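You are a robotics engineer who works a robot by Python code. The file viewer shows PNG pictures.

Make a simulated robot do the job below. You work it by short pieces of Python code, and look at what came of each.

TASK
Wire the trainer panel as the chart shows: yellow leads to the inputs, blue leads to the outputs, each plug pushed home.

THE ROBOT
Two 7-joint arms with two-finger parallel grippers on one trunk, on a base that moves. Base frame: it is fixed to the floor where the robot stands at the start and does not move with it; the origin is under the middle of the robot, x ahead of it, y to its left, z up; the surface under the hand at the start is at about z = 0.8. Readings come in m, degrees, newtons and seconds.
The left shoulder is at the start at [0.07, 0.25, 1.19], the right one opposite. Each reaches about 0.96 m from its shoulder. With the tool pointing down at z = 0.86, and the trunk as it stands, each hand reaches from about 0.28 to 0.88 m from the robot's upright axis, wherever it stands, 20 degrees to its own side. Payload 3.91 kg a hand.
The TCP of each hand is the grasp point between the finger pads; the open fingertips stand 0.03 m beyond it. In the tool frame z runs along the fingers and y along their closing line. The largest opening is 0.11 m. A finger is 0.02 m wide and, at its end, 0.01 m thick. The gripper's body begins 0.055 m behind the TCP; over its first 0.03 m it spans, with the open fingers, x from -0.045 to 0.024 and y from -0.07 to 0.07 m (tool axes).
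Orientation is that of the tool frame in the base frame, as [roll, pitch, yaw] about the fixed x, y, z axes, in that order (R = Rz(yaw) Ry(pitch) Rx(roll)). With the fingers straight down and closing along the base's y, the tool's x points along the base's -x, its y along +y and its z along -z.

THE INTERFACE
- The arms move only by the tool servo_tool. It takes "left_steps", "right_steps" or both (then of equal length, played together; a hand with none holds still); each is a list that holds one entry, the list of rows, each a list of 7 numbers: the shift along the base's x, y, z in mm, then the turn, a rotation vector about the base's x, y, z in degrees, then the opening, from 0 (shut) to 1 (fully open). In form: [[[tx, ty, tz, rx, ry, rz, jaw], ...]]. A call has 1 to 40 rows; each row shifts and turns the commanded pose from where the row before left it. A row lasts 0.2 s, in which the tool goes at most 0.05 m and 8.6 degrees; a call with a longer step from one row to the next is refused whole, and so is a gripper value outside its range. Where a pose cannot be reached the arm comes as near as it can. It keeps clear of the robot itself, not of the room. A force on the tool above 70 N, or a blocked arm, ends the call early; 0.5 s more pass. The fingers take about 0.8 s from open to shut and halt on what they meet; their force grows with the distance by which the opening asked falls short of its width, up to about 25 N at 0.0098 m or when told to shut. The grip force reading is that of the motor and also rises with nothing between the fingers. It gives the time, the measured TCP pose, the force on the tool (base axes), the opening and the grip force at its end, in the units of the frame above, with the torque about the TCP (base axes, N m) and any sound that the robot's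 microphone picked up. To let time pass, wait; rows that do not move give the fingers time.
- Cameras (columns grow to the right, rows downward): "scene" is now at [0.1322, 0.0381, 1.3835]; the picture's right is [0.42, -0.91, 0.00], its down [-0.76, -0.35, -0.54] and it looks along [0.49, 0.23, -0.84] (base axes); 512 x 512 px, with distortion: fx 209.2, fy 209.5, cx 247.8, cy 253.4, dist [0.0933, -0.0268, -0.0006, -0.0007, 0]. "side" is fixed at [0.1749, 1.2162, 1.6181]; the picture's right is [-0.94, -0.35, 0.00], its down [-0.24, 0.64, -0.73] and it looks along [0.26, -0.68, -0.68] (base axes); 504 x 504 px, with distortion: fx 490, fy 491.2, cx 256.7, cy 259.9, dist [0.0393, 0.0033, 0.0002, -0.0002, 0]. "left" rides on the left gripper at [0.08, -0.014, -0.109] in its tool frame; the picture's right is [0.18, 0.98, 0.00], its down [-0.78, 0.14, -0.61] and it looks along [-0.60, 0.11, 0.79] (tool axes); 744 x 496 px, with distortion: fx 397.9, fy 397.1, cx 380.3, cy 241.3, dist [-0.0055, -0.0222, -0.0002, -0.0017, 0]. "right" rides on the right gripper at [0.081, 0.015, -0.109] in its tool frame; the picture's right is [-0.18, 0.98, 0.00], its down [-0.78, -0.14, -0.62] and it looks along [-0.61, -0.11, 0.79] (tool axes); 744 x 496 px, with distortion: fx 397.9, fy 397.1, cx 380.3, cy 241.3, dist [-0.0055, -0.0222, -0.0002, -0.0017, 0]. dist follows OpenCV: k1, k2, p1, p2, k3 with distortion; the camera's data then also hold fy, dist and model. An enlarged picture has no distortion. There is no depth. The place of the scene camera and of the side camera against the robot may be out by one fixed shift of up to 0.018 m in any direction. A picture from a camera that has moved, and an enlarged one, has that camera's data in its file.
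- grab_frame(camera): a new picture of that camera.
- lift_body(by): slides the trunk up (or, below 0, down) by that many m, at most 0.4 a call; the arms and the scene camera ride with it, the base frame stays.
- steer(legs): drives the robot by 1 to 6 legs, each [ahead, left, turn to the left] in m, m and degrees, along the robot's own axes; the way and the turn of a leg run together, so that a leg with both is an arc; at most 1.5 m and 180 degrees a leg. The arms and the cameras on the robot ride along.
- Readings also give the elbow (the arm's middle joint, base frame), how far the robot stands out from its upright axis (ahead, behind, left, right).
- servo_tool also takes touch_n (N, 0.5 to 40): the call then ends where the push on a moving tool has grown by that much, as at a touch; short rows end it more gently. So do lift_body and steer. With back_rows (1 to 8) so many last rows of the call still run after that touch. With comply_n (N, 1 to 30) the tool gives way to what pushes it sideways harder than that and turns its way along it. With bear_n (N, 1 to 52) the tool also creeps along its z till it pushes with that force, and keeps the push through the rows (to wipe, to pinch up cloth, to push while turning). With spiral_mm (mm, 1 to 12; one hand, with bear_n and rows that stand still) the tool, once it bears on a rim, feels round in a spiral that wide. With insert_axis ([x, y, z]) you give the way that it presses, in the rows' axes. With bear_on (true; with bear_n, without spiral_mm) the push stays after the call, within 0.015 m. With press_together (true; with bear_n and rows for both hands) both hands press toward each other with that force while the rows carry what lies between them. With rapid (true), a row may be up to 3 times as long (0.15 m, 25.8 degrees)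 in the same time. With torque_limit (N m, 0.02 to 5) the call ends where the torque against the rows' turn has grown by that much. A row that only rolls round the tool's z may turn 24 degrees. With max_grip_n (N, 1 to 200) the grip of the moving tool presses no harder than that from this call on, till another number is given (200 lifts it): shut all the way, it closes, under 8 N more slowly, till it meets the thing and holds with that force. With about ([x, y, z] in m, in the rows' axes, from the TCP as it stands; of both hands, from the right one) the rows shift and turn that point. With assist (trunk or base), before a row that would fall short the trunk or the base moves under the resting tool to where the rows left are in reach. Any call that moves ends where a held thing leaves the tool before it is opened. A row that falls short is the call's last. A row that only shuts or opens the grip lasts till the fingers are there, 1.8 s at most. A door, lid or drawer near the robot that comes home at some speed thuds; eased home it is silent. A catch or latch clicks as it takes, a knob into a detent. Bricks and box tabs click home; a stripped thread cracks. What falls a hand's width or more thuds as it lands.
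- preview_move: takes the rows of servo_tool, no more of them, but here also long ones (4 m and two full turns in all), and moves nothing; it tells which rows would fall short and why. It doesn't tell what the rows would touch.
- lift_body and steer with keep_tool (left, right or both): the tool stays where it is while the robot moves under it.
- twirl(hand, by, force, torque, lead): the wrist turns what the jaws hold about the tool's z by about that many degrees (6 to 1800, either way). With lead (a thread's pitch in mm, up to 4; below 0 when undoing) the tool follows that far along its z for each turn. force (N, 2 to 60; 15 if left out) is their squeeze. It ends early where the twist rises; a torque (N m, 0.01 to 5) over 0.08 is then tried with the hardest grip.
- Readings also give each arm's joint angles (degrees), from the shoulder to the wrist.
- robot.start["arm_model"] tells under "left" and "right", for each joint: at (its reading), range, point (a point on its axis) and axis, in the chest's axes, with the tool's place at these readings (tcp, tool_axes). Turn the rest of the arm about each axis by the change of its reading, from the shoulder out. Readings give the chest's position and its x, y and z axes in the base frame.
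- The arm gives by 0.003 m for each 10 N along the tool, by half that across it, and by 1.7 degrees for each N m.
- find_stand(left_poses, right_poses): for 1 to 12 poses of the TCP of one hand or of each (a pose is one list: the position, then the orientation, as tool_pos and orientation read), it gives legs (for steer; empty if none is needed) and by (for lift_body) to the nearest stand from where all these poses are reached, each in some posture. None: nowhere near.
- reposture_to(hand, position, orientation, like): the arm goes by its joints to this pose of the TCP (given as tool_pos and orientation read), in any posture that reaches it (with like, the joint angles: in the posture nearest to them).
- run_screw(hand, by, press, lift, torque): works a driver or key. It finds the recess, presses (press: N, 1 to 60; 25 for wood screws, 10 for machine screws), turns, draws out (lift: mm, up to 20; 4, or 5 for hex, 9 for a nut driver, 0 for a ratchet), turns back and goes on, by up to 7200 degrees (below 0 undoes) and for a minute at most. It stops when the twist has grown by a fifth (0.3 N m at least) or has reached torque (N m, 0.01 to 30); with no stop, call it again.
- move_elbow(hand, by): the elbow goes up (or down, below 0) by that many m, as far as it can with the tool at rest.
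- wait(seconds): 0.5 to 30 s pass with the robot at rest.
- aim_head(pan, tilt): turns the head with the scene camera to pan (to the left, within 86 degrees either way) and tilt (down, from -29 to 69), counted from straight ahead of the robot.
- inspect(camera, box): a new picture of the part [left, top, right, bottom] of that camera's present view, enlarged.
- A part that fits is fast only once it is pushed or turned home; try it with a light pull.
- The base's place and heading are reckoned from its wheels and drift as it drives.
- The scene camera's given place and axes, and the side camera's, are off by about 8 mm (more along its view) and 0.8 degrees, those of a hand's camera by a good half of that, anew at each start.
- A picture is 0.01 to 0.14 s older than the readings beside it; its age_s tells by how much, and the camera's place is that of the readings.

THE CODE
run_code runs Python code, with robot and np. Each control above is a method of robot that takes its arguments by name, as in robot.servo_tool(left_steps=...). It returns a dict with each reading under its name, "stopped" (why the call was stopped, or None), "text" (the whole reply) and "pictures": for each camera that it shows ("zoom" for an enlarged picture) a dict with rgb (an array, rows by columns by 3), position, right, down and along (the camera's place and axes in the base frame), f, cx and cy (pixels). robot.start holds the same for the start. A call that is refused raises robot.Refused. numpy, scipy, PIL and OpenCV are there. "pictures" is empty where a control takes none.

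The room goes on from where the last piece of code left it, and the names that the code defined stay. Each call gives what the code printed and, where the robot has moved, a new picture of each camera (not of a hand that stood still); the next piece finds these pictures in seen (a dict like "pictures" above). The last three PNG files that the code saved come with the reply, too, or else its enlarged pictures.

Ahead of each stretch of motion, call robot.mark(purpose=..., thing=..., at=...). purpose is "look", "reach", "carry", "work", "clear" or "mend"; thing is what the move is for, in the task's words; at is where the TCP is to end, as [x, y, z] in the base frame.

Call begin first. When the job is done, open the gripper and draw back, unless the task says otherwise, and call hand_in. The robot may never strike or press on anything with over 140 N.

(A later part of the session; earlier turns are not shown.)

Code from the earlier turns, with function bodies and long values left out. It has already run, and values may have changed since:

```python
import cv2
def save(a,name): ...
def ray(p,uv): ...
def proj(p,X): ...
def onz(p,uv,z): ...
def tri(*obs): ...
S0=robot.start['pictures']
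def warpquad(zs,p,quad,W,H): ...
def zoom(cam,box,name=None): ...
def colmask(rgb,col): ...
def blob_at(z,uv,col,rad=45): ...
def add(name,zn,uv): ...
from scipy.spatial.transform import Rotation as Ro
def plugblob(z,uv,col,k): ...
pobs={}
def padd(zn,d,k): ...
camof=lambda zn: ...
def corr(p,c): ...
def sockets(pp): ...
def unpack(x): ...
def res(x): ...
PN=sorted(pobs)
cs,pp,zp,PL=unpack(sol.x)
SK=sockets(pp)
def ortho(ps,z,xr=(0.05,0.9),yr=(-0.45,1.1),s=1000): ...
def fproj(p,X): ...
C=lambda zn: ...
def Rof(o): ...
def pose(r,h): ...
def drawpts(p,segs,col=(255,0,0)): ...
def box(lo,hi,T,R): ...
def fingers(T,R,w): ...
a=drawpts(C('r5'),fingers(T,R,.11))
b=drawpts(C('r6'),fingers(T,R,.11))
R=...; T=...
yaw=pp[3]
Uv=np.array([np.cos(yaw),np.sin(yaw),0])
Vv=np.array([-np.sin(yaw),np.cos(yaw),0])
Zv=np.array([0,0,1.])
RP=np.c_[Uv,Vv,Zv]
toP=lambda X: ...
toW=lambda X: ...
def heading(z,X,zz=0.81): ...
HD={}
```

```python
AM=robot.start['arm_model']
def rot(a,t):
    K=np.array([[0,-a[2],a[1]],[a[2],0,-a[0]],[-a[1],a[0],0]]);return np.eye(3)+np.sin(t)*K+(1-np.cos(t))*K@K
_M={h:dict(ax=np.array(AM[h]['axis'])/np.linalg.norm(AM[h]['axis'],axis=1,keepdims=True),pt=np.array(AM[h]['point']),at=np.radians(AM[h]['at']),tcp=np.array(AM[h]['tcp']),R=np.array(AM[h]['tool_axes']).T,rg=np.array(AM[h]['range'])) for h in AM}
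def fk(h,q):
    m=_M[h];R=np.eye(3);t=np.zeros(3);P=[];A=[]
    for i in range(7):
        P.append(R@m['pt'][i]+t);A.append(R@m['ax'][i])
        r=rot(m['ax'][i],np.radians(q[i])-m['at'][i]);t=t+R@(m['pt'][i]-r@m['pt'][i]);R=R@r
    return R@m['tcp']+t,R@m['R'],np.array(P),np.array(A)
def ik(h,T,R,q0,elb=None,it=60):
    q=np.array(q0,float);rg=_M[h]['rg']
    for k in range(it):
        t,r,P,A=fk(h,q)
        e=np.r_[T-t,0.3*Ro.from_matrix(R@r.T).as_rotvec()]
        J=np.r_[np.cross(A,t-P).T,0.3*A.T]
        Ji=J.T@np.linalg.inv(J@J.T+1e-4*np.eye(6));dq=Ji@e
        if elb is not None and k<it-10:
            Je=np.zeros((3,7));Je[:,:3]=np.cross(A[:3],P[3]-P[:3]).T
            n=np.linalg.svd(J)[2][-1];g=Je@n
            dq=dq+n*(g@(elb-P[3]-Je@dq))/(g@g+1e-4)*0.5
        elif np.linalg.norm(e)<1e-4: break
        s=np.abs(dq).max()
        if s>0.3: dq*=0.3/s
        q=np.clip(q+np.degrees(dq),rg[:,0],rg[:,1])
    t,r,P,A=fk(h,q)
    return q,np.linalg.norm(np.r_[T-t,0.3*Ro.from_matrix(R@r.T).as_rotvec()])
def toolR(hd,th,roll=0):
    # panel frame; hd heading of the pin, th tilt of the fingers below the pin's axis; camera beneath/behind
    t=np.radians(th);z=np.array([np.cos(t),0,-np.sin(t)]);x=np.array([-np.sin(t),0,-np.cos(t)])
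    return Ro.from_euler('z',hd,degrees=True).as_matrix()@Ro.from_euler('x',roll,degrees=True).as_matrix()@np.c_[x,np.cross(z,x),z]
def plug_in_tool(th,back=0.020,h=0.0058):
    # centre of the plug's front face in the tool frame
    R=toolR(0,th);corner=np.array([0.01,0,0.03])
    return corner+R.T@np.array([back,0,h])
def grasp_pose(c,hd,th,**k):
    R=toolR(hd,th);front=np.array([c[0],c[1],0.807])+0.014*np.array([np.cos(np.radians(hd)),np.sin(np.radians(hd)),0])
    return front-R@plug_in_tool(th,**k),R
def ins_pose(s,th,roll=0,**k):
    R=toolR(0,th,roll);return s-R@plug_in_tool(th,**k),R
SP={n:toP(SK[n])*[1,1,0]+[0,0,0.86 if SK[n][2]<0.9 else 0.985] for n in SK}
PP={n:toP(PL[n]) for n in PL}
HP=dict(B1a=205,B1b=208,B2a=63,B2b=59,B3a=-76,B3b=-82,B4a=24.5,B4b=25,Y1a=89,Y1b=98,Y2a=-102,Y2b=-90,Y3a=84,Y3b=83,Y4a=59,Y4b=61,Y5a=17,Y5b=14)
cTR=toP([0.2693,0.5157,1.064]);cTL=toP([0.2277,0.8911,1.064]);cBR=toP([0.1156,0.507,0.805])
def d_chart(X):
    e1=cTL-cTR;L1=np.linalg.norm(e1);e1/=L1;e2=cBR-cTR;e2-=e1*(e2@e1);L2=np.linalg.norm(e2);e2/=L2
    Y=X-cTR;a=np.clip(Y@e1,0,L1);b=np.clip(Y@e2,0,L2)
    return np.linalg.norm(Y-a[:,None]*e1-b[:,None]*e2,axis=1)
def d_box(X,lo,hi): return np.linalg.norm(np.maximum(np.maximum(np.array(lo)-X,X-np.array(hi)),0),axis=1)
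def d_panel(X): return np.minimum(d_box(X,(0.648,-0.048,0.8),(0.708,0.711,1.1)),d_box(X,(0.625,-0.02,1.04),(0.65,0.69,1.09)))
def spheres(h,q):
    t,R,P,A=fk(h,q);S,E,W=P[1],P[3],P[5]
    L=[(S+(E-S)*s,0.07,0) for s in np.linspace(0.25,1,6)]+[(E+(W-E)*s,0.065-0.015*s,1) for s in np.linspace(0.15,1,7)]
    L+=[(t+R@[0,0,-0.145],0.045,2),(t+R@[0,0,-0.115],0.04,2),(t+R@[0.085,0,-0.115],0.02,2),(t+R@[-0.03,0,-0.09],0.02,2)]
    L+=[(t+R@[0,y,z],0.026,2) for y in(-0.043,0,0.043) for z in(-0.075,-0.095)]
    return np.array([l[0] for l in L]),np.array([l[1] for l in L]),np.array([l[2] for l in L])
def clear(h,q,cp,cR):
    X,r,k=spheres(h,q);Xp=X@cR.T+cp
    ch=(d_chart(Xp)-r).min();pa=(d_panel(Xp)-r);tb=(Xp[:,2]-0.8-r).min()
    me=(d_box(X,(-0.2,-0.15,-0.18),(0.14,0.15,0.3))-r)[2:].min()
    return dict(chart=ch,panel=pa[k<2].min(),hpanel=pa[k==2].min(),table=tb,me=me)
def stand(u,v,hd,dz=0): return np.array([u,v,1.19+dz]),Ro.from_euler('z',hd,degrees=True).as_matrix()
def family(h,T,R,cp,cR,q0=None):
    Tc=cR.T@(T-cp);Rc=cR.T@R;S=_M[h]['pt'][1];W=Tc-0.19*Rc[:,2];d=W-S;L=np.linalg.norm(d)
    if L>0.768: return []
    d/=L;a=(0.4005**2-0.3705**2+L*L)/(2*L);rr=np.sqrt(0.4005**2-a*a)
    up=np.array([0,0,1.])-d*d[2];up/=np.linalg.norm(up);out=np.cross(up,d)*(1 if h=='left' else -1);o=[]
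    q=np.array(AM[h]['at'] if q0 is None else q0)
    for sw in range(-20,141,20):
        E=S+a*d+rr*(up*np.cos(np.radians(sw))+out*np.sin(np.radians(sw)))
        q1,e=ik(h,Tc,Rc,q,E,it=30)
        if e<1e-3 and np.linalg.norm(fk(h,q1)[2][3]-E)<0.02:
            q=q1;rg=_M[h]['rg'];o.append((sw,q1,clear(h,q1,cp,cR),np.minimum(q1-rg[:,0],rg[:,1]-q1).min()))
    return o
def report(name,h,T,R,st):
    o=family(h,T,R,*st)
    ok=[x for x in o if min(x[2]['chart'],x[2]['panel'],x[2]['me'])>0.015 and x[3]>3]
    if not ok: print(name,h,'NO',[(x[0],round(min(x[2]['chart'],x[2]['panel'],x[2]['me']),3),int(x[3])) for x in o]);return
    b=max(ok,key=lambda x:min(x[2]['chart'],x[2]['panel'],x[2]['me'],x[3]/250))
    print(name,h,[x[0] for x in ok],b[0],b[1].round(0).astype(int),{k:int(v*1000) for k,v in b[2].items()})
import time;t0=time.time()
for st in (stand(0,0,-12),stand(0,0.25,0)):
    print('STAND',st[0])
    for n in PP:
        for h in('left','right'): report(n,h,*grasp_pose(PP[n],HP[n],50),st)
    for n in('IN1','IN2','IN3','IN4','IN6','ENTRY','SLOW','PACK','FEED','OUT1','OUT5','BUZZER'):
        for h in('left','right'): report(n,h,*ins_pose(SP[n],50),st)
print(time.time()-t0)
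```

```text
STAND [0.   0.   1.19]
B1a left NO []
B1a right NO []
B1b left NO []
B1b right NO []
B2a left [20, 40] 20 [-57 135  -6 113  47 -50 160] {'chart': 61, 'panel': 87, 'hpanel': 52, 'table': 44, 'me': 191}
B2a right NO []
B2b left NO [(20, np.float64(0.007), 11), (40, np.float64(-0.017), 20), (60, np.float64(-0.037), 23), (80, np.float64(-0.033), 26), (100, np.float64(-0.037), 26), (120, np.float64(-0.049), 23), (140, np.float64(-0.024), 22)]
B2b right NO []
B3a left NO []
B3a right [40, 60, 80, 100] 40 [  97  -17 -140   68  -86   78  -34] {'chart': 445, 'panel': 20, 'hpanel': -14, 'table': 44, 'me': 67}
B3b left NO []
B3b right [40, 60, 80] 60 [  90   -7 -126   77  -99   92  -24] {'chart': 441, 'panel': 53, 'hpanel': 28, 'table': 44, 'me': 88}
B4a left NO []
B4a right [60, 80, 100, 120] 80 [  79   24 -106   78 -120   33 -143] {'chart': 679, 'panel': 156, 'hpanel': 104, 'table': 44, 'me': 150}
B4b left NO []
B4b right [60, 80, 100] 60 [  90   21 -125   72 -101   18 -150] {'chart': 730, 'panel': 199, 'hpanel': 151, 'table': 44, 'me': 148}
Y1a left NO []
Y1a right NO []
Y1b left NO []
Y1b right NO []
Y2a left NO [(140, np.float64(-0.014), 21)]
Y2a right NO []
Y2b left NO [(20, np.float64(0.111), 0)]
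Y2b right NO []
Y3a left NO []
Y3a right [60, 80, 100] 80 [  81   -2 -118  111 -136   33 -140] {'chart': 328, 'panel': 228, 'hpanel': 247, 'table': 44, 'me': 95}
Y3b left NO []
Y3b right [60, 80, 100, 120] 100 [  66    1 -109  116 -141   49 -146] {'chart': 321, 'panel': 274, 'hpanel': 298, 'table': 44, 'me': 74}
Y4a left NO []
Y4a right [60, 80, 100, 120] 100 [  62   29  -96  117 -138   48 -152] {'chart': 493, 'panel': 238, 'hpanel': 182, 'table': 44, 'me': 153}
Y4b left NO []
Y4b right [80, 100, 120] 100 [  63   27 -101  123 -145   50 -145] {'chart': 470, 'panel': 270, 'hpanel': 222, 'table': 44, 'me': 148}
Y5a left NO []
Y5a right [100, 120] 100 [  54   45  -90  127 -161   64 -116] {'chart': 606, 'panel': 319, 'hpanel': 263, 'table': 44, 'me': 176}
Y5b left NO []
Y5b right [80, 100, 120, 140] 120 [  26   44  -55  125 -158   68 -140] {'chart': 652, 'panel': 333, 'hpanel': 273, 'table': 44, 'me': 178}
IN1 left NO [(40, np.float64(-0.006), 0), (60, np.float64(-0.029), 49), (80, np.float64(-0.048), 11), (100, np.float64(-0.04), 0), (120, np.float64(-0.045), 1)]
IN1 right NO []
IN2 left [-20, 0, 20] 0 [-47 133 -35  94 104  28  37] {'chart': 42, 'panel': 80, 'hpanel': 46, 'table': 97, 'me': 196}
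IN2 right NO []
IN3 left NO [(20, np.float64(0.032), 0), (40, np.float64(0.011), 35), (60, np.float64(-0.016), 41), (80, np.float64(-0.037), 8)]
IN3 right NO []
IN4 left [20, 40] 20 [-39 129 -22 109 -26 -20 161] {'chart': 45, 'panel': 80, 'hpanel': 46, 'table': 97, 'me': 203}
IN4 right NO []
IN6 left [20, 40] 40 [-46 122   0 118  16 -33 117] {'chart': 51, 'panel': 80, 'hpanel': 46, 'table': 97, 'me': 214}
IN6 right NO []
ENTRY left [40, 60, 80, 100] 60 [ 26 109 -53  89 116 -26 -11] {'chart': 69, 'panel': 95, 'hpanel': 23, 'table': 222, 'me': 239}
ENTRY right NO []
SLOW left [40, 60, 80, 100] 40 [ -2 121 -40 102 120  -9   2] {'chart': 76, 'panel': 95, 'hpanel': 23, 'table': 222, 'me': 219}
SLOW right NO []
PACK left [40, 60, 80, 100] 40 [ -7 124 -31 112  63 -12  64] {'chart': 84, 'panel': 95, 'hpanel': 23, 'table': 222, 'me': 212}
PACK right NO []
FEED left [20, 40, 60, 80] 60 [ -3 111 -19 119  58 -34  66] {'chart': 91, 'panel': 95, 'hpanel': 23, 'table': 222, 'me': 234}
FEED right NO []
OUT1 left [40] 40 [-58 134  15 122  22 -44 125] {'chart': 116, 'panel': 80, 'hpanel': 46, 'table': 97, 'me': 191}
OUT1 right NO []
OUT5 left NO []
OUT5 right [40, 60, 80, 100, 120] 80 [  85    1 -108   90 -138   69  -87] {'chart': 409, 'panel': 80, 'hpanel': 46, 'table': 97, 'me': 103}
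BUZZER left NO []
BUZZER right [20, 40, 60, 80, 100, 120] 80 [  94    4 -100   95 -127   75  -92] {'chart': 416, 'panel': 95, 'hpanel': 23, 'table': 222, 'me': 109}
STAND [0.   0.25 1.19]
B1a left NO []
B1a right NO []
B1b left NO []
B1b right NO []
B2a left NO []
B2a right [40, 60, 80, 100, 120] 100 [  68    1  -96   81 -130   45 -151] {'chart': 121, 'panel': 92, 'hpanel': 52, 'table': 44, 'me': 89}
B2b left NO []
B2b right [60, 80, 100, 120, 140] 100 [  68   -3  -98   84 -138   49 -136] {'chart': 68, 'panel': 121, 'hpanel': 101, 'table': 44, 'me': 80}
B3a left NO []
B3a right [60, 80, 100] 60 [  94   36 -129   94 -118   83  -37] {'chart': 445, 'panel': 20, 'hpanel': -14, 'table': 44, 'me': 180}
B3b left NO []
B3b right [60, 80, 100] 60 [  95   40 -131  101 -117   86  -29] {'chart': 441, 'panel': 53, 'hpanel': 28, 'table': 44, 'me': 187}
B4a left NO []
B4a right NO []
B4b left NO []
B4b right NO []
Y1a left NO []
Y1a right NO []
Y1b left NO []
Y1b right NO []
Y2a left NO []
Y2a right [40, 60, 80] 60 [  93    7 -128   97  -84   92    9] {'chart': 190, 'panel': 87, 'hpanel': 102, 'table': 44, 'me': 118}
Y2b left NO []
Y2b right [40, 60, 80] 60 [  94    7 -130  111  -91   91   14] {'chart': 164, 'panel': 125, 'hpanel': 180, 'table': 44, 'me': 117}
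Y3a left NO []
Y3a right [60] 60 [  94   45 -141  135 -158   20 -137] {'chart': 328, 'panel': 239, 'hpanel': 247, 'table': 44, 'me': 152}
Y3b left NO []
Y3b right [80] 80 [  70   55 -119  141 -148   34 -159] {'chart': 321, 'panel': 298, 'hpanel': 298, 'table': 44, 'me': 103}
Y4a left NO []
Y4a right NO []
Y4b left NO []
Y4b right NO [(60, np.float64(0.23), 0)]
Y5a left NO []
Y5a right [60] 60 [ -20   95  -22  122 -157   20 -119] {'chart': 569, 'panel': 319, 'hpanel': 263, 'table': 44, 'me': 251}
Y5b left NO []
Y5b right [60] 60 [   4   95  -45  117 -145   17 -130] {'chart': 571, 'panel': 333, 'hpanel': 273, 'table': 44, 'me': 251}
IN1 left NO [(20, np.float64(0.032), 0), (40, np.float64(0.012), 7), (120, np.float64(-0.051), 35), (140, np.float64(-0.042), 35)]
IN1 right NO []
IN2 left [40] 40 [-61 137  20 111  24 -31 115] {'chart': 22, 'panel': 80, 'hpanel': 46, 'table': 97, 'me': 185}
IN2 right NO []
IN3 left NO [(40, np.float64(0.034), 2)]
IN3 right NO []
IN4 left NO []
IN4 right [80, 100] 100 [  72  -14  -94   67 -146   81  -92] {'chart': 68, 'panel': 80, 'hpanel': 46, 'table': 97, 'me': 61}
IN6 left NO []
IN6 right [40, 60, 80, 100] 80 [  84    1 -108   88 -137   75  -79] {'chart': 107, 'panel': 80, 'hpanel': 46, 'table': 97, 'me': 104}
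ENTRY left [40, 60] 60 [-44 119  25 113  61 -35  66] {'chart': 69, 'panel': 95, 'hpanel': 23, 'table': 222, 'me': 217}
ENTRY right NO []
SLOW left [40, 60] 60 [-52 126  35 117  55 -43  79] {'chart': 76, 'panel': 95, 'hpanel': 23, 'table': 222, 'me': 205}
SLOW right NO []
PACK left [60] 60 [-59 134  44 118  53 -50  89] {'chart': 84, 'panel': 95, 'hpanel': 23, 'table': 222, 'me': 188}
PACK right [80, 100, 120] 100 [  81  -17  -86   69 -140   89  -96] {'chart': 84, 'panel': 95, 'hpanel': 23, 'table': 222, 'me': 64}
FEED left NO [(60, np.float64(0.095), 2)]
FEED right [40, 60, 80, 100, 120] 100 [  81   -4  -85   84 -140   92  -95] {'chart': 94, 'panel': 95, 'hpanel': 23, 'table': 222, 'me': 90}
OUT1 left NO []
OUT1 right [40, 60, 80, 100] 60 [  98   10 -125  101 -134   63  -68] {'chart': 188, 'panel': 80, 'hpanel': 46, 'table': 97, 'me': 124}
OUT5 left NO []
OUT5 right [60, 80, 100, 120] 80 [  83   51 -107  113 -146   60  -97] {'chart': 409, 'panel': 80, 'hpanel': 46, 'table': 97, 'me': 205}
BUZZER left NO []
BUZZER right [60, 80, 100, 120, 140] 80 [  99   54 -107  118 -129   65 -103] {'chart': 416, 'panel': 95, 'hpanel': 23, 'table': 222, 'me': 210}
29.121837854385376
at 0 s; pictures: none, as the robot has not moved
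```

```python
def sp1(a,p,q):
    p=p-a*(a@p);q=q-a*(a@q);return np.arctan2(a@np.cross(p,q),p@q)
def dec3(a1,a2,a3,R):
    # R = rot(a1,t1) rot(a2,t2) rot(a3,t3)
    p=a3;q=R@a3;c=a1@a2
    al=(c*(a2@p)-a1@q)/(c*c-1);be=(c*(a1@q)-a2@p)/(c*c-1);n=np.cross(a1,a2)
    g2=(1-al*al-be*be-2*al*be*c)/(n@n);o=[]
    for s in(1,-1):
        z=al*a1+be*a2+s*np.sqrt(max(g2,0))*n
        t2=sp1(a2,p,z);t1=sp1(a1,z,q);Rr=rot(a2,-t2)@rot(a1,-t1)@R
        x=np.cross(a3,a2);o.append((t1,t2,sp1(a3,x,Rr@x)))
    return o
def wrap(a): return (a+180)%360-180
def frame2(d,e):
    d=d/np.linalg.norm(d);e=e-d*(e@d);e/=np.linalg.norm(e);return np.c_[d,e,np.cross(d,e)]
def aik(h,T,R,sw):
    m=_M[h];ax=m['ax'];S=m['pt'][1];E0=m['pt'][3];W0=m['pt'][5]
    W=T+R@m['R'].T@(W0-m['tcp']);L=np.linalg.norm(W-S)
    a=ax[3];p=W0-E0;q=S-E0;pp_=p-a*(a@p);qq=q-a*(a@q);d2=L*L-(a@(p-q))**2
    c=(pp_@pp_+qq@qq-d2)/(2*np.linalg.norm(pp_)*np.linalg.norm(qq))
    if abs(c)>1: return []
    t0=sp1(a,p,q);out=[];d=(W-S)/L
    up=np.array([0,0,1.])-d*d[2];up/=np.linalg.norm(up);o=np.cross(up,d)*(1 if h=='left' else -1)
    e=up*np.cos(np.radians(sw))+o*np.sin(np.radians(sw));at=np.degrees(m['at']);rg=m['rg']
    for s in(1,-1):
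        t4=t0+s*np.arccos(c);q4=wrap(at[3]+np.degrees(t4))
        if not(12<=q4<=rg[3,1]): continue
        R4=rot(a,t4);W1=E0+R4@p
        R3=frame2(d,e)@frame2(W1-S,E0-S).T
        for s3 in dec3(ax[0],ax[1],ax[2],R3):
            for w3 in dec3(ax[4],ax[5],ax[6],(R3@R4).T@R@m['R'].T):
                qv=wrap(at+np.degrees(np.r_[s3,t4,w3]))
                if np.all(qv>=rg[:,0])and np.all(qv<=rg[:,1]): out.append(qv)
    return out
def family(h,T,R,cp,cR,sws=range(-20,141,10)):
    Tc=cR.T@(T-cp);Rc=cR.T@R;rg=_M[h]['rg'];o=[]
    for sw in sws:
        for q in aik(h,Tc,Rc,sw): o.append((sw,q,clear(h,q,cp,cR),np.minimum(q-rg[:,0],rg[:,1]-q).min()))
    return o
def report(name,h,T,R,st):
    o=family(h,T,R,*st)
    ok=[x for x in o if min(x[2]['chart'],x[2]['panel'],x[2]['me'])>0.015 and x[3]>3]
    if not ok: print(name,h,'NO',len(o));return
    s=''
    for sg in(1,-1):
        k=[x for x in ok if x[1][5]*sg>0]
        if not k: continue
        b=max(k,key=lambda x:min(x[2]['chart'],x[2]['panel'],x[2]['me'],x[3]/250))
        s+=' | sw %d..%d best %d %s ch%d pa%d me%d'%(k[0][0],k[-1][0],b[0],b[1].round(0).astype(int).tolist(),b[2]['chart']*1000,b[2]['panel']*1000,b[2]['me']*1000)
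    print(name,h[0],s)
for h in('left','right'):
    t,R,P,A=fk(h,AM[h]['at'])
    print(h,[(sw,[q.round(0).tolist() for q in aik(h,t,R,sw)]) for sw in(20,40,60,80)])
for st in (stand(0,0,-12),stand(0,0.25,0),stand(0,0.25,0,0.12)):
    print('STAND',st[0])
    for n in PP:
        if n in('B4a','Y2a','Y3a','Y4b','Y5a'): continue
        for h in('left','right'): report(n,h,*grasp_pose(PP[n],HP[n],50),st)
    for n in('IN1','IN2','IN3','IN4','IN6','ENTRY','SLOW','PACK','FEED','OUT1','OUT5'):
        for h in('left','right'): report(n,h,*ins_pose(SP[n],50),st)
```

```text
[82, 50, -133, 141, -160, 30, -142] ch321 pa283 me103 | sw 60..140 best 60 [91, 43, -144, 141, 6, -28, 57] ch321 pa263 me103
Y4a left NO 0
Y4a r  | sw 20..140 best 110 [-8, 58, -12, 124, -109, 56, 150] ch493 pa238 me216 | sw 20..140 best 70 [80, 77, -118, 124, 74, -21, -12] ch492 pa238 me244
Y5b left NO 0
Y5b r  | sw 0..140 best 30 [-42, 117, -17, 117, 137, 19, -35] ch554 pa333 me228 | sw 20..140 best 40 [-36, 110, -16, 117, -23, -14, 119] ch561 pa333 me240
IN1 l  | sw 30..30 best 30 [-56, 139, 8, 108, 10, -23, 130] ch23 pa80 me180
IN1 right NO 0
IN2 l  | sw 40..40 best 40 [-61, 137, 20, 111, -156, 31, -65] ch22 pa80 me185 | sw 40..40 best 40 [-61, 137, 20, 111, 24, -31, 115] ch22 pa80 me185
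IN2 right NO 0
IN3 left NO 22
IN3 right NO 0
IN4 l  | sw 50..60 best 60 [102, 42, -133, 113, -146, 51, -78] ch24 pa81 me185 | sw 50..60 best 60 [102, 42, -133, 113, 34, -51, 102] ch24 pa81 me185
IN4 r  | sw 70..110 best 110 [67, -14, -87, 67, -154, 84, -97] ch68 pa81 me55 | sw 70..140 best 110 [67, -14, -87, 67, 26, -84, 83] ch68 pa81 me55
IN6 l  | sw 50..70 best 60 [100, 25, -129, 109, -140, 59, -71] ch52 pa81 me153 | sw 50..70 best 60 [100, 25, -129, 109, 40, -59, 109] ch53 pa81 me153
IN6 r  | sw 30..110 best 90 [78, 3, -100, 88, -142, 80, -85] ch107 pa81 me104 | sw 30..140 best 120 [58, 2, -77, 88, 18, -90, 76] ch107 pa81 me82
ENTRY l  | sw 30..100 best 60 [-44, 119, 25, 113, -119, 35, -114] ch69 pa95 me217 | sw 30..100 best 60 [-44, 119, 25, 113, 61, -35, 66] ch69 pa95 me217
ENTRY right NO 0
SLOW l  | sw 40..100 best 70 [117, 60, -130, 117, -125, 50, -108] ch76 pa95 me216 | sw 40..100 best 70 [117, 60, -130, 117, 55, -50, 72] ch76 pa95 me216
SLOW right NO 0
PACK l  | sw 50..90 best 70 [111, 51, -123, 118, -128, 57, -98] ch84 pa95 me200 | sw 50..90 best 70 [111, 51, -123, 118, 52, -57, 82] ch84 pa95 me200
PACK r  | sw 70..120 best 90 [87, -17, -93, 69, -132, 85, -92] ch84 pa95 me66 | sw 70..120 best 90 [87, -17, -93, 69, 48, -85, 88] ch84 pa95 me66
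FEED l  | sw 50..90 best 70 [107, 40, -117, 117, -128, 64, -90] ch94 pa95 me180 | sw 50..90 best 70 [107, 40, -117, 117, 52, -64, 90] ch94 pa95 me180
FEED r  | sw 30..120 best 90 [87, -4, -93, 84, -132, 87, -90] ch94 pa95 me92 | sw 30..140 best 90 [87, -4, -93, 84, 48, -87, 90] ch94 pa95 me92
OUT1 l  | sw 40..80 best 60 [98, 10, -125, 101, -134, 63, -68] ch78 pa81 me121 | sw 40..80 best 60 [98, 10, -125, 101, 46, -63, 112] ch78 pa81 me121
OUT1 r  | sw 40..110 best 80 [85, 17, -109, 101, -141, 74, -81] ch188 pa81 me138 | sw 40..140 best 130 [47, 14, -63, 101, 13, -91, 64] ch188 pa81 me100
OUT5 l  | sw 70..80 best 80 [83, -18, -108, 65, -132, 73, -83] ch38 pa81 me61 | sw 70..80 best 80 [83, -18, -108, 65, 48, -73, 97] ch38 pa81 me61
OUT5 r  | sw 60..130 best 70 [94, 48, -121, 113, -145, 55, -88] ch409 pa81 me200 | sw 60..140 best 120 [36, 43, -47, 113, 25, -78, 51] ch409 pa81 me179
STAND [0.   0.25 1.31]
B1a l  | sw 40..50 best 50 [71, 39, -123, 38, -49, 90, 14] ch25 pa26 me177 | sw 40..50 best 50 [71, 39, -123, 38, 131, -90, -166] ch25 pa26 me177
B1a right NO 0
B1b l  | sw 30..40 best 40 [72, 41, -132, 36, -41, 89, 9] ch21 pa79 me182
B1b right NO 0
B2a l  | sw 50..70 best 60 [81, 21, -132, 93, -127, 81, -25] ch43 pa86 me144 | sw 50..70 best 60 [81, 21, -132, 93, 53, -81, 155] ch44 pa86 me144
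B2a r  | sw 50..120 best 90 [65, -4, -110, 67, -132, 29, -146] ch121 pa92 me73 | sw 50..140 best 90 [65, -4, -110, 67, 48, -29, 34] ch121 pa92 me73
B2b l  | sw 50..50 best 50 [86, 22, -143, 102, -130, 76, -17] ch17 pa125 me147 | sw 50..50 best 50 [86, 22, -143, 102, 50, -76, 163] ch17 pa125 me147
B2b r  | sw 60..140 best 100 [59, -6, -105, 71, -145, 38, -136] ch68 pa138 me60 | sw 60..140 best 100 [59, -6, -105, 71, 35, -38, 44] ch68 pa138 me60
B3a left NO 0
B3a r  | sw 50..100 best 100 [49, 37, -78, 81, -153, 95, -55] ch445 pa20 me165 | sw 50..140 best 100 [49, 37, -78, 81, 27, -95, 125] ch445 pa20 me165
B3b left NO 0
B3b r  | sw 50..110 best 60 [79, 35, -128, 88, -124, 80, -27] ch441 pa53 me176 | sw 50..140 best 70 [72, 39, -116, 88, 50, -86, 149] ch441 pa53 me180
B4b left NO 0
B4b r  | sw 40..140 best 70 [63, 49, -99, 51, -47, 23, 126] ch544 pa199 me197 | sw 60..140 best 90 [50, 48, -71, 51, 106, -31, -44] ch542 pa199 me193
Y1a l  | sw 50..90 best 80 [69, 4, -113, 67, -114, 98, -18] ch48 pa35 me95 | sw 50..90 best 80 [69, 4, -113, 67, 66, -98, 162] ch48 pa35 me95
Y1a r  | sw 50..140 best 140 [35, 10, -55, 75, -118, 62, 131] ch249 pa35 me72 | sw 60..140 best 120 [45, 15, -73, 75, 75, -50, -44] ch249 pa35 me99
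Y1b l  | sw 50..80 best 70 [75, 2, -123, 72, -99, 94, -4] ch70 pa55 me96
Y1b r  | sw 50..140 best 90 [63, 18, -104, 81, -82, 33, 132] ch232 pa60 me126 | sw 60..140 best 90 [63, 18, -104, 81, 98, -33, -48] ch232 pa60 me126
Y2b l  | sw 70..70 best 70 [76, 8, -129, 99, -147, 17, -138] ch21 pa135 me111 | sw 50..70 best 60 [81, 3, -137, 99, 12, -13, 70] ch45 pa136 me104
Y2b r  | sw 50..90 best 70 [76, 8, -129, 98, -105, 92, 11] ch164 pa134 me113 | sw 50..70 best 60 [82, 3, -137, 98, 81, -85, -167] ch164 pa135 me106
Y3b l  | sw 100..100 best 100 [57, -17, -116, 81, -111, 111, 14] ch24 pa177 me30 | sw 100..100 best 100 [57, -17, -116, 81, 69, -111, -166] ch24 pa177 me30
Y3b r  | sw 80..140 best 120 [2, 48, -55, 125, -134, 48, 150] ch321 pa308 me162 | sw 60..140 best 80 [55, 50, -118, 125, 20, -26, 22] ch321 pa299 me164
Y4a left NO 0
Y4a r  | sw 50..140 best 120 [-12, 44, -13, 110, -115, 55, 134] ch493 pa238 me181 | sw 50..140 best 70 [47, 69, -96, 110, 68, -15, -17] ch492 pa238 me233
Y5b left NO 0
Y5b r  | sw 70..140 best 140 [-17, 25, 22, 104, -131, 60, 148] ch543 pa333 me129 | sw 50..140 best 60 [23, 81, -72, 104, 9, -13, 68] ch593 pa333 me247
IN1 left NO 19
IN1 right NO 0
IN2 l  | sw 50..50 best 50 [93, 48, -142, 101, 14, -35, 111] ch22 pa81 me198
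IN2 right NO 0
IN3 l  | sw 50..60 best 60 [86, 46, -130, 102, 19, -44, 104] ch23 pa81 me193
IN3 right NO 0
IN4 l  | sw 50..70 best 70 [78, 42, -119, 103, -159, 52, -81] ch21 pa81 me185 | sw 50..70 best 60 [86, 38, -131, 103, 21, -49, 109] ch37 pa81 me179
IN4 r  | sw 90..110 best 100 [63, -17, -101, 55, -152, 70, -89] ch62 pa81 me42 | sw 90..130 best 110 [58, -17, -93, 55, 21, -72, 87] ch61 pa81 me36
IN6 l  | sw 50..80 best 60 [87, 21, -131, 99, -153, 56, -64] ch61 pa81 me146 | sw 50..80 best 60 [87, 21, -131, 99, 27, -56, 116] ch61 pa81 me146
IN6 r  | sw 50..100 best 80 [74, -2, -115, 77, -145, 67, -76] ch107 pa81 me90 | sw 50..140 best 100 [63, 1, -99, 77, 24, -74, 92] ch107 pa81 me85
ENTRY l  | sw 40..120 best 70 [97, 68, -124, 108, -138, 39, -112] ch69 pa95 me228 | sw 30..120 best 70 [97, 68, -124, 108, 42, -39, 68] ch69 pa95 me228
ENTRY right NO 0
SLOW l  | sw 40..110 best 70 [96, 59, -123, 112, -143, 47, -99] ch76 pa95 me216 | sw 40..110 best 70 [96, 59, -123, 112, 37, -47, 81] ch76 pa95 me216
SLOW right NO 0
PACK l  | sw 60..110 best 70 [94, 49, -121, 114, -145, 54, -90] ch84 pa95 me199 | sw 60..110 best 70 [94, 49, -121, 114, 35, -54, 90] ch84 pa95 me199
PACK r  | sw 80..110 best 110 [67, -17, -87, 63, -153, 83, -97] ch84 pa95 me50 | sw 80..130 best 110 [67, -17, -87, 63, 26, -83, 83] ch84 pa95 me50
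FEED l  | sw 50..100 best 70 [94, 38, -120, 112, -144, 61, -82] ch94 pa95 me178 | sw 50..100 best 80 [84, 41, -108, 112, 35, -66, 90] ch94 pa95 me184
FEED r  | sw 40..110 best 90 [78, -5, -100, 79, -141, 80, -85] ch94 pa95 me86 | sw 40..140 best 100 [72, -5, -93, 79, 33, -83, 89] ch94 pa95 me82
OUT1 l  | sw 50..90 best 70 [81, 10, -122, 91, -147, 63, -69] ch76 pa81 me119 | sw 50..90 best 70 [81, 10, -122, 91, 33, -63, 111] ch76 pa81 me119
OUT1 r  | sw 50..100 best 70 [81, 10, -123, 91, -147, 63, -69] ch188 pa81 me122 | sw 50..140 best 130 [40, 14, -68, 91, 5, -78, 67] ch188 pa81 me90
OUT5 l  | sw 100..110 best 110 [58, -19, -93, 52, -159, 71, -94] ch42 pa81 me31 | sw 100..120 best 110 [58, -19, -93, 52, 21, -71, 86] ch42 pa81 me31
OUT5 r  | sw 60..100 best 70 [78, 44, -119, 103, -159, 51, -82] ch409 pa81 me192 | sw 50..140 best 120 [28, 40, -50, 103, 16, -64, 53] ch409 pa81 me167
at 0 s; pictures: none, as the robot has not moved
```

```python
def score(x): return min(x[2]['chart'],x[2]['panel'],x[2]['me']-0.0,x[3]/150)
def best(h,T,R,st,br=None,sws=range(-10,131,10)):
    o=family(h,T,R,*st,sws=sws)
    if br=='A': o=[x for x in o if x[1][1]>90]
    if br=='B': o=[x for x in o if x[1][1]<=90]
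    if not o: return -0.099,None
    b=max(o,key=score);return score(b),b
t0=time.time()
print('v hd dz | IN1 A/B, IN2, IN3 (best over roll), B1b')
for v in(0,0.12,0.25,0.38):
  for hd in(-25,-12,0,12):
    for dz in(-0.12,0,0.1):
        st=stand(0,v,hd,dz);s=''
        for n in('IN1','IN3'):
            for br in 'AB':
                r=[(best('left',*ins_pose(SP[n],55,ro),st,br,range(0,91,10))[0],ro) for ro in(-20,0,20)];b=max(r)
                s+=' %s%s %3d(%3d)'%(n,br,b[0]*1000,b[1])
        for br in 'AB': s+=' B1b%s %3d'%(br,1000*best('left',*grasp_pose(PP['B1b'],208,55),st,br,range(0,91,10))[0])
        print(v,hd,dz,s)
print(time.time()-t0)
```

```text
v hd dz | IN1 A/B, IN2, IN3 (best over roll), B1b
0 -25 -0.12  IN1A  47( 20) IN1B  44( 20) IN3A  50( 20) IN3B  64( 20) B1bA -99 B1bB -99
0 -25 0  IN1A  60( 20) IN1B  60( 20) IN3A  65( 20) IN3B  65( 20) B1bA -99 B1bB -99
0 -25 0.1  IN1A  62( 20) IN1B  58( 20) IN3A  65( 20) IN3B  64(  0) B1bA -99 B1bB -99
0 -12 -0.12  IN1A  36(  0) IN1B  41( 20) IN3A  39( 20) IN3B  51(  0) B1bA -99 B1bB -99
0 -12 0  IN1A  54( 20) IN1B  18(  0) IN3A  65( 20) IN3B   1(-20) B1bA -99 B1bB -99
0 -12 0.1  IN1A  39(  0) IN1B  -1( 20) IN3A  54(  0) IN3B  15( 20) B1bA -99 B1bB -99
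0 0 -0.12  IN1A  21(  0) IN1B -32(-20) IN3A  28(  0) IN3B -34(-20) B1bA -99 B1bB -99
0 0 0  IN1A  39( 20) IN1B -12( 20) IN3A  45(  0) IN3B   0(  0) B1bA -99 B1bB -99
0 0 0.1  IN1A -99( 20) IN1B   7( 20) IN3A -99( 20) IN3B  26( 20) B1bA -99 B1bB -99
0 12 -0.12  IN1A   4(  0) IN1B -26( 20) IN3A   6( 20) IN3B -16(  0) B1bA -99 B1bB -99
0 12 0  IN1A -99( 20) IN1B  -6( 20) IN3A  10(  0) IN3B  11( 20) B1bA -99 B1bB -99
0 12 0.1  IN1A -99( 20) IN1B   9(  0) IN3A -99( 20) IN3B  21( 20) B1bA -99 B1bB -99
0.12 -25 -0.12  IN1A  44( 20) IN1B  54( 20) IN3A  48( 20) IN3B  65( 20) B1bA  32 B1bB  32
0.12 -25 0  IN1A  64( 20) IN1B  64( 20) IN3A  65( 20) IN3B  63(-20) B1bA  40 B1bB  -3
0.12 -25 0.1  IN1A  65( 20) IN1B  55(  0) IN3A  65(-20) IN3B  32(-20) B1bA -99 B1bB  48
0.12 -12 -0.12  IN1A  34(  0) IN1B  44(  0) IN3A  39( 20) IN3B  18(-20) B1bA  28 B1bB -48
0.12 -12 0  IN1A  56( 20) IN1B   1(-20) IN3A  61(  0) IN3B  -7( 20) B1bA -99 B1bB   1
0.12 -12 0.1  IN1A  48(  0) IN1B   6( 20) IN3A  28(-20) IN3B  29( 20) B1bA -99 B1bB  18
0.12 0 -0.12  IN1A  20(  0) IN1B -32(-20) IN3A  27(  0) IN3B -11( 20) B1bA -99 B1bB -52
0.12 0 0  IN1A  36(  0) IN1B  -4( 20) IN3A  46(  0) IN3B  11( 20) B1bA -99 B1bB -20
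0.12 0 0.1  IN1A -99( 20) IN1B  17( 20) IN3A -99( 20) IN3B  27( 20) B1bA -99 B1bB -99
0.12 12 -0.12  IN1A   4(  0) IN1B -22( 20) IN3A   2(  0) IN3B   2(  0) B1bA -99 B1bB -43
0.12 12 0  IN1A  10(  0) IN1B   2( 20) IN3A -99( 20) IN3B  22( 20) B1bA -99 B1bB -99
0.12 12 0.1  IN1A -99( 20) IN1B  11( 20) IN3A -99( 20) IN3B  33( 20) B1bA -99 B1bB -99
0.25 -25 -0.12  IN1A  44( 20) IN1B  58( 20) IN3A  56( 20) IN3B  58(-20) B1bA  64 B1bB  64
0.25 -25 0  IN1A  65( 20) IN1B  52(-20) IN3A  65(-20) IN3B  21(-20) B1bA  71 B1bB   2
0.25 -25 0.1  IN1A  65( 20) IN1B  37(-20) IN3A  65(-20) IN3B  57( 20) B1bA -99 B1bB  49
0.25 -12 -0.12  IN1A  30( 20) IN1B  13(-20) IN3A  46( 20) IN3B  -7( 20) B1bA  51 B1bB -27
0.25 -12 0  IN1A  50(  0) IN1B -12( 20) IN3A  56(  0) IN3B  39( 20) B1bA   6 B1bB  -9
0.25 -12 0.1  IN1A  24(-20) IN1B  23( 20) IN3A -99( 20) IN3B  54( 20) B1bA -99 B1bB  41
0.25 0 -0.12  IN1A  20(  0) IN1B -15( 20) IN3A  22( 20) IN3B  24( 20) B1bA  20 B1bB -28
0.25 0 0  IN1A  38(  0) IN1B   6( 20) IN3A  27(-20) IN3B  32( 20) B1bA -99 B1bB  -1
0.25 0 0.1  IN1A -99( 20) IN1B  28( 20) IN3A -99( 20) IN3B  46( 20) B1bA -99 B1bB  27
0.25 12 -0.12  IN1A  -2( 20) IN1B  -2( 20) IN3A  -3(-20) IN3B  25( 20) B1bA -99 B1bB -35
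0.25 12 0  IN1A -99( 20) IN1B  15( 20) IN3A -99( 20) IN3B  36( 20) B1bA -99 B1bB  -3
0.25 12 0.1  IN1A -99( 20) IN1B  24( 20) IN3A -99( 20) IN3B  46( 20) B1bA -99 B1bB   3
0.38 -25 -0.12  IN1A  49( 20) IN1B  47(-20) IN3A  58( 20) IN3B   3( 20) B1bA  79 B1bB  53
0.38 -25 0  IN1A  65( 20) IN1B  17( 20) IN3A  64(  0) IN3B  64( 20) B1bA  79 B1bB  22
0.38 -25 0.1  IN1A  55(-20) IN1B  48( 20) IN3A -99( 20) IN3B  64(  0) B1bA -99 B1bB  65
0.38 -12 -0.12  IN1A  36( 20) IN1B -12( 20) IN3A  45(  0) IN3B  45( 20) B1bA  57 B1bB  39
0.38 -12 0  IN1A  49(  0) IN1B  34( 20) IN3A  39(-20) IN3B  65( 20) B1bA  23 B1bB  40
0.38 -12 0.1  IN1A -99( 20) IN1B  45( 20) IN3A -99( 20) IN3B  65( 20) B1bA -99 B1bB  60
0.38 0 -0.12  IN1A  15( 20) IN1B  18( 20) IN3A  17(-20) IN3B  43( 20) B1bA  24 B1bB  35
0.38 0 0  IN1A  24(-20) IN1B  32( 20) IN3A -99( 20) IN3B  61( 20) B1bA -99 B1bB  38
0.38 0 0.1  IN1A -99( 20) IN1B  39( 20) IN3A -99( 20) IN3B  61( 20) B1bA -99 B1bB  46
0.38 12 -0.12  IN1A  -9(-20) IN1B  19( 20) IN3A -99( 20) IN3B  39( 20) B1bA -99 B1bB  21
0.38 12 0  IN1A -99( 20) IN1B  28( 20) IN3A -99( 20) IN3B  51( 20) B1bA -99 B1bB  17
0.38 12 0.1  IN1A -99( 20) IN1B  36( 20) IN3A -99( 20) IN3B  54( 20) B1bA -99 B1bB  31
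33.416162967681885
at 0 s; pictures: none, as the robot has not moved
```

```python
t0=time.time()
Lops=[('g',n) for n in('B1b','B2a','B2b','Y1a','Y1b','Y2a','Y3a','Y4b','Y5a')]+[('i',n) for n in('IN1','IN3','IN4','OUT1','OUT3','ENTRY')]
Rops=[('g',n) for n in('B3b','B4b','Y1a','Y3a','Y5a')]+[('i',n) for n in('OUT2','IN6')]
def oppose(k,n,th=52): return grasp_pose(PP[n],HP[n],th) if k=='g' else ins_pose(SP[n],th)
print(' '*18,' '.join('%5s'%n for k,n in Lops),'|',' '.join('%5s'%n for k,n in Rops))
for u,v,hd in[(0,0,-12),(0,0.1,-25),(0,0.1,-35),(0,0.2,-25),(0,0.2,-35),(-0.05,0.2,-35),(0,0.2,-45),(0,0.3,-35),(0,0.33,-12),(0,0.38,0)]:
    for dz in(0,0.1,0.18):
        st=stand(u,v,hd,dz)
        for br in 'AB':
            if br=='A' and dz>0.05: continue
            s=' '.join('%5d'%(1000*best('left',*oppose(k,n),st,br,range(0,131,10))[0]) for k,n in Lops)
            if br=='B': s+=' | '+' '.join('%5d'%(1000*best('right',*oppose(k,n),st,br,range(30,131,20))[0]) for k,n in Rops)
            print('%-18s'%('%g %g %g %g %s'%(u,v,hd,dz,br)),s)
print(time.time()-t0)
```

```text
B1b   B2a   B2b   Y1a   Y1b   Y2a   Y3a   Y4b   Y5a   IN1   IN3   IN4  OUT1  OUT3 ENTRY |   B3b   B4b   Y1a   Y3a   Y5a  OUT2   IN6
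0 0 -12 0 A          -99    62    20   -99   -99    15   -99   -99   -99    40    56    59    60   -99    70
0 0 -12 0 B          -99   -34   -32    35    57    29    69    97    77    21   -30   -31    31    74    70 |    50   152   -99    95   117     1   -99
0 0 -12 0.1 B        -99    18   -20    35    55    46    86    96    68   -11     1    10    74    74    58 |    50   136   -99    83   177   -99   -99
0 0 -12 0.18 B       -99    43    -5    35    58    78   117    89    52    15    28    30    74    74    70 |    50   114   -99    68   164   -99   -99
0 0.1 -25 0 A        -99    75    46     6     7    19   -99   -99   -99    47    63    62    72   -99    70
0 0.1 -25 0 B         14   -21   -48    27    44    39    66    91    80    47    63    37    65    57    42 |    50   119   -99   104   182     1   -99
0 0.1 -25 0.1 B      -99    44    -4    30    54    79    59    87    69    50    50     2    74    62    70 |    50    94   -99    92   173   -99   -99
0 0.1 -25 0.18 B     -99    63    12    35    54    81    74    86    52     0    29    41    74    74    70 |    50   -99   -99    78   160   -99   -99
0 0.1 -35 0 A         35    73    41    15    29    70   -99   -99   -99    48    64    73    71    54    70
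0 0.1 -35 0 B         35    60    41    26    45    36    47    73    92   -37    58    73    22    46    -3 |    50    71   -99    84   160   -99   -99
0 0.1 -35 0.1 B      -99    18   -32    30    54    77    38    75    92   -36    68    72    74    63    31 |    30   -99   -99    71   148   -99   -99
0 0.1 -35 0.18 B     -99    64    21    35    53    80    71   100    78    52    64    10    74    73    44 |   -99   -99   -99    57   133   -99   -99
0 0.2 -25 0 A         63    33    44   -99   -99   -99   -99   -99   -99    51    59    69     7   -99    70
0 0.2 -25 0 B        -29    21   -24    18    28    51    84    81    38    51    17   -21    60    52    66 |    50   123    24   139   204    74   -99
0 0.2 -25 0.1 B       56    58    25    29    41    63    78    73    16    37     4    40    66    51    70 |    50   -99   -99   128   192    63   -99
0 0.2 -25 0.18 B      62    70    25    29    52    67    91    56   -99    19    42    58    71    69    70 |    50   -99   -99   115   178    47   -99
0 0.2 -35 0 A         65    66    50     3     4     9   -99   -99   -99    52    69    70    57   -99    70
0 0.2 -35 0 B         44    15   -46    15    18    42    67    90    81    42    69    68    52    37    11 |    50   -99   -99   117   179    16   -99
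0 0.2 -35 0.1 B       63    57    22    26    44    63    62    91    64    56    64   -11    61    39    28 |    50   -99   -99   105   166     8   -99
0 0.2 -35 0.18 B      60    69    34    33    49    71    91    82    43    52    23    55    70    59    70 |    37   -99   -99    91   151   -99   -99
-0.05 0.2 -35 0 A     56    73    42     3     4    19   -99   -99   -99    48    64    65    70   -99    70
-0.05 0.2 -35 0 B     49     1   -44    23    43    41    87   108    87    48    64    42    66    57    19 |    50   -99   -99   110   166   -99   -99
-0.05 0.2 -35 0.1 B    56    43    13    28    50    70    81   104    70    52    55    10    72    61    68 |    26   -99   -99    97   152   -99   -99
-0.05 0.2 -35 0.18 B   -99    63    25    32    51    73   114    90    47    43    49    50    74    73    70 |   -99   -99   -99    81   137   -99   -99
0 0.2 -45 0 A         60    69    46    -1    19    39   -99   -99   -99    52    70    69    54    46    39
0 0.2 -45 0 B        -58    59    46    14    16    41    52    75    97   -37     9    58    34    24    -7 |    30   -99   -99    95   151   -99   -99
0 0.2 -45 0.1 B       16    47   -36    27    45    64    52    93    93   -35    68    67    63    31    28 |   -99   -99   -99    82   137   -99   -99
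0 0.2 -45 0.18 B      51    70    46    31    49    67    73   106    75   -34    53     7    68    51    41 |   -99   -99   -99    67   121   -99   -99
0 0.3 -35 0 A         78    23    20   -99   -99   -99   -99   -99   -99    57    67    70   -99   -99    70
0 0.3 -35 0 B         70    42    29    -6    10    22    84    82     1    57    18    -1    39    48    31 |    50   -99    20   147   189    74   -99
0 0.3 -35 0.1 B       21    56    42    11    12    27    87    69   -99    57    19    60    40    47    70 |    50   -99   -99   135   176    64   -99
0 0.3 -35 0.18 B      79    63    48    26    46    56    92    48   -99     3    58    71    65    52    70 |    50   -99   -99   121   162    47   -99
0 0.33 -12 0 A         6   -99   -99   -99   -99   -99   -99   -99   -99    41    41   -99   -99   -99    70
0 0.33 -12 0 B        19    68    32    22    44    70    20   -99   -99   -12    38    54    69    74    44 |    50   173    35   110   240    74    74
0 0.33 -12 0.1 B      42    67    34    29    48    69    38   -99   -99    15    46    61    67    74    70 |    50   -99    35   184   237    74    74
0 0.33 -12 0.18 B     60    71    31    31    55    77    21   -99   -99    34    50    64    73    74    70 |    50   -99    35   187   225    74    71
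0 0.38 0 0 A         -99   -99   -99   -99   -99   -99   -99   -99   -99    10   -99   -99   -99   -99    65
0 0.38 0 0 B          38    56    24    33    43    60   -99   -99   -99    10    45    55    74    12    70 |    50   188    35    75   212    74    74
0 0.38 0 0.1 B        44    54    26    35    50    56   -99   -99   -99    29    45    56    74    10    70 |    50   109    35   153   232    74    74
0 0.38 0 0.18 B       53    52    21    21    32    54   -99   -99   -99    35    48    58    70   -99    70 |    50   -99    35   224   244    74    74
31.066431522369385
at 0 s; pictures: none, as the robot has not moved
```

```python
t0=time.time()
def window(h,T,R,st,br='B',lim=0.02,sws=range(10,151,10)):
    o=family(h,T,R,*st,sws=sws)
    o=[x for x in o if (x[1][1]>90)==(br=='A') and min(x[2]['chart'],x[2]['panel'],x[2]['me'])>lim and x[3]>4]
    s=sorted(set(x[0] for x in o));return s
f=lambda s:'%6s'%('-' if not s else '%d-%d'%(s[0]//10,s[-1]//10))
Lops=[('g',n,0) for n in('B1b','B2b','Y1a','Y2a','Y3a','Y4b','Y5a')]+[('i','IN1',0),('i','IN1',25),('i','IN3',0),('i','IN3',25),('i','IN4',0),('i','OUT3',0)]
Rops=[('g',n,0) for n in('B3b','B4b','B2b','Y1a','Y5a')]+[('i','OUT1',20),('i','IN6',20),('i','IN4',30),('i','IN3',35),('i','IN1',45)]
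def oppose(k,n,ro=0,th=54): return grasp_pose(PP[n],HP[n],th) if k=='g' else ins_pose(SP[n],th,ro)
print(' '*18,' '.join('%6s'%(n+(str(r) if r else '')) for k,n,r in Lops),'|',' '.join('%6s'%(n+(str(r) if r else '')) for k,n,r in Rops))
for u in(0,0.1):
  for v,hd in[(0.1,-25),(0.2,-25),(0.2,-12),(0.2,0),(0.33,-12),(0.33,0),(0.33,15),(0.2,25)]:
    for dz in(0,0.15,0.28):
        st=stand(u,v,hd,dz)
        s=' '.join(f(window('left',*oppose(k,n,r),st)) for k,n,r in Lops)+' | '+' '.join(f(window('right',*oppose(k,n,r),st)) for k,n,r in Rops)
        print('%-18s'%('%g %g %g %g'%(u,v,hd,dz)),s)
print(time.time()-t0)
```

```text
5-5   8-10    5-9   6-10   6-11      -      -    5-5    5-6    5-7    6-7   5-10 |   5-15      -      -      -   5-15   8-13      -      -      -      -
0 0.2 -25 0.28          -    4-5   7-11   5-10   7-13    7-9      -    2-6    3-6    3-7    4-8    4-8   5-12 |   6-11      -      -      -   5-15      -      -      -      -      -
0 0.2 -12 0             -      -    5-7    5-7    4-8    8-8      -      -      -      -      -      -    4-8 |   5-10   5-15      -   4-15   6-15   3-15   6-14      -      -      -
0 0.2 -12 0.15        3-5    5-5    6-9    5-9   6-10  10-11      -    5-5    5-5    5-6    5-7    5-7   5-10 |   5-15   4-15      -   6-13   5-15   5-15   8-13      -      -      -
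0 0.2 -12 0.28          -    5-5   5-11    5-9   7-15      -      -    3-6    4-6    4-7    4-8    4-8   5-15 |   5-15      -      -      -   4-15   6-13      -      -      -      -
0 0.2 0 0               -      -    4-7    5-7    6-8      -      -      -      -      -    6-6    6-6    4-8 |   5-10   5-15   7-13   4-15   7-15   4-15   4-15   6-14   8-13      -
0 0.2 0 0.15            -      -    5-9    5-8   7-10      -      -    5-5    5-5    5-6    5-7    5-7   5-10 |   5-15   4-15   9-11   5-15   5-15   5-15   5-15   7-13      -      -
0 0.2 0 0.28            -      -   6-15    6-9      -      -      -    4-5    4-6    4-7    5-7    5-8   6-14 |   5-15      -      -   6-14   3-15   6-15   6-13      -      -      -
0 0.33 -12 0            -    6-7    4-7    4-7      -      -      -      -    6-6    6-7    6-7    6-7    4-8 |   5-15   4-15   6-14   4-15   7-15   4-15   4-15   5-14   6-14      -
0 0.33 -12 0.15       4-6    6-7   5-10    5-9   9-10      -      -    5-6    5-7    5-8    5-8    5-8   5-10 |   5-15      -   7-13   5-15   5-15   5-15   5-15   6-13   8-12      -
0 0.33 -12 0.28       2-9    5-7   6-12   6-10      -      -      -    4-7    4-7    5-8    5-9    5-9   6-13 |   5-15      -      -   6-14   3-15   5-15   6-14      -      -      -
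0 0.33 0 0              -    5-5    4-7    4-7      -      -      -      -      -    5-6    5-7    5-7    6-8 |   6-12   5-15   4-15   5-15   8-15   5-15   4-15   4-15   4-15   6-14
0 0.33 0 0.15         4-5    5-6    5-9    5-8      -      -      -    5-6    5-6    5-7    5-8    5-8   8-10 |   5-15   3-15   5-15   5-15   4-15   5-15   5-15   5-15   5-14   9-11
0 0.33 0 0.28           -      -      -    6-9      -      -      -    5-6    5-7    5-8    5-8    5-9      - |   4-15      -   6-13   5-15   2-15   5-15   6-15   6-14   6-12      -
0 0.33 15 0             -      -      -    6-6      -      -      -      -      -    4-5    4-6    4-6      - |   7-12   6-15   5-15   5-15   1-15   6-15   5-15   5-15   4-15   4-15
0 0.33 15 0.15          -      -      -      -      -      -      -    5-5    5-6    5-7    5-7    5-7      - |   5-15   3-15   5-15   6-15   7-15   5-15   5-15   5-15   6-15   7-15
0 0.33 15 0.28          -      -      -      -      -      -      -    5-6    5-6    5-8    6-7    5-8      - |   3-15      -   6-15   5-15   1-15   5-15   5-15   6-15   7-15   9-12
0 0.2 25 0              -      -      -    5-5      -      -      -      -      -    4-4    4-4    4-5      - |    7-9   8-15   4-15   9-15  11-15   6-15   5-15   4-15   4-15   4-15
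0 0.2 25 0.15           -      -      -    6-7      -      -      -      -      -    5-5    5-5    5-6      - |   5-15   4-15   5-15   9-15   8-15   5-15   5-15   5-15   5-15   5-14
0 0.2 25 0.28           -      -      -      -      -      -      -      -      -    5-6    5-6    5-7      - |   4-15   1-15   6-15   8-15   1-15   5-15   5-15   6-15   6-15      -
0.1 0.1 -25 0         1-1    2-3      -    7-7    5-6    5-6    7-7      -      -      -    1-2    1-1  15-15 |    4-9   5-15      -      -   6-15  10-12      -      -      -      -
0.1 0.1 -25 0.15      1-7    3-3   9-10    5-9      -    6-8   8-12      -    1-1    2-2      -    3-3  11-11 |   5-15   5-15      -      -   6-15  11-11      -      -      -      -
0.1 0.1 -25 0.28        -    3-4   9-11   4-15   8-14   8-15      -    1-5    1-5    2-6    2-7    2-7   6-12 |   6-13   5-15      -      -   6-15      -      -      -      -      -
0.1 0.2 -25 0         1-1      -      -      -    5-6    7-7      -      -    1-1    1-2      -      -    5-5 |   4-10   5-15      -   7-13   6-15   5-14  11-12      -      -      -
0.1 0.2 -25 0.15      2-6    4-6      -  10-10    7-8   8-10      -    1-1      -    6-6    5-7    5-7   6-12 |   5-15   5-15      -   9-11   5-15   7-14      -      -      -      -
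0.1 0.2 -25 0.28     1-11    3-6  10-12   6-11   8-14      -      -    1-6    2-6    2-7    3-8    3-8   6-13 |   6-15      -      -      -   5-15   8-11      -      -      -      -
0.1 0.2 -12 0           -      -      -    5-5    6-7      -      -      -      -      -    7-7    7-7    4-6 |    5-9   5-15      -   4-15   7-15   3-15   6-14      -      -      -
0.1 0.2 -12 0.15      3-6    6-6  10-10   6-10   7-11      -      -    5-5    5-6    6-7    6-7    6-8   5-11 |   5-15   4-15      -   5-14   5-15   5-15   7-13      -      -      -
0.1 0.2 -12 0.28     1-11    5-7   9-12   6-11   8-13      -      -    3-6    3-6    4-8    4-8    4-8   6-12 |   5-15   4-15      -   7-11   4-15   6-15   8-10      -      -      -
0.1 0.2 0 0             -    6-6      -    5-8    8-9      -      -      -      -      -    6-7    6-7    3-7 |    6-9   6-15   8-13  10-15   9-15   4-15   4-15   6-14   8-13      -
0.1 0.2 0 0.15        4-6    6-6   9-10    6-9   9-10      -      -    5-5    5-6    6-7    6-7    6-8   5-11 |   5-15   4-15   9-11   9-15   4-15   5-15   5-15   7-13  10-11      -
0.1 0.2 0 0.28          -    5-6   7-11   6-10      -      -      -    4-6    4-6    5-8    5-8    5-8   6-12 |   5-15   3-15      -   7-15   2-15   6-15   6-14      -      -      -
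0.1 0.33 -12 0        7-8    6-6      -    4-5      -      -      -      -    7-7    7-8    6-8    6-8    3-6 |   6-11   5-15   6-14   4-15   7-15   4-15   3-15   5-14   6-14      -
0.1 0.33 -12 0.15     4-8    6-9      -   6-11      -      -      -    6-6    6-7    6-8    6-9    6-9   5-12 |   5-15   4-15   7-13   5-15   5-15   5-15   5-15   6-14   8-13      -
0.1 0.33 -12 0.28     2-8    6-9  10-13   6-12      -      -      -    4-7    4-8    5-9   5-10   5-10   6-13 |   5-15      -    8-8   6-15   3-15   6-15   6-15   7-12      -      -
0.1 0.33 0 0          6-9    5-7      -    4-7      -      -      -      -    6-6    6-7    5-8    5-8    6-8 |   6-10   6-15   4-15   8-15   1-15   5-15   4-15   3-15   4-15   7-13
0.1 0.33 0 0.15       4-8    6-8   9-10   6-10      -      -      -    6-7    6-7    6-8    6-9    6-9   7-11 |   5-15   4-15   6-15   8-15   4-15   6-15   5-15   6-15   6-15   8-12
0.1 0.33 0 0.28       3-8    6-8   6-11   7-11      -      -      -    5-7    5-8    5-9   6-10   6-10    9-9 |   4-15   2-15   7-15   7-15   2-15   6-15   6-15   6-15   7-13      -
0.1 0.33 15 0         5-6    4-7    7-7    6-7      -      -      -      -    5-6    5-7    4-7    4-7      - |   7-11   8-15   4-15   9-15  11-15   6-15   5-15   4-15   4-15   4-15
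0.1 0.33 15 0.15      4-7    6-7    9-9    8-9      -      -      -    5-6    5-7    5-8    5-8    5-8      - |   5-15   3-15   6-15   9-15   9-15   6-15   6-15   6-15  12-15  11-15
0.1 0.33 15 0.28      4-8      -      -      -      -      -      -    5-7    5-7    6-9    6-9    6-9      - |   3-15   1-15   7-15   9-15   1-15   5-15   6-15   7-15   8-15   9-13
0.1 0.2 25 0            -      -    5-7    5-7      -      -      -      -      -    5-5    5-5    5-6    8-8 |    7-8   1-15   4-15  12-15  11-12  11-15  13-15   4-15   4-15   4-15
0.1 0.2 25 0.15         -      -    7-9    6-8      -      -      -    5-5    5-5    5-6    5-7    5-7      - |   5-15   4-15   6-15  12-15   9-11  10-15  12-15   5-15   5-15   5-14
0.1 0.2 25 0.28         -      -      -    7-9      -      -      -    5-5    5-6    5-7    6-7    5-8      - |   4-15   1-15   7-15  11-15   1-11   6-15   6-15   7-15   8-15      -
35.56089377403259
at 0 s; pictures: none, as the robot has not moved
```

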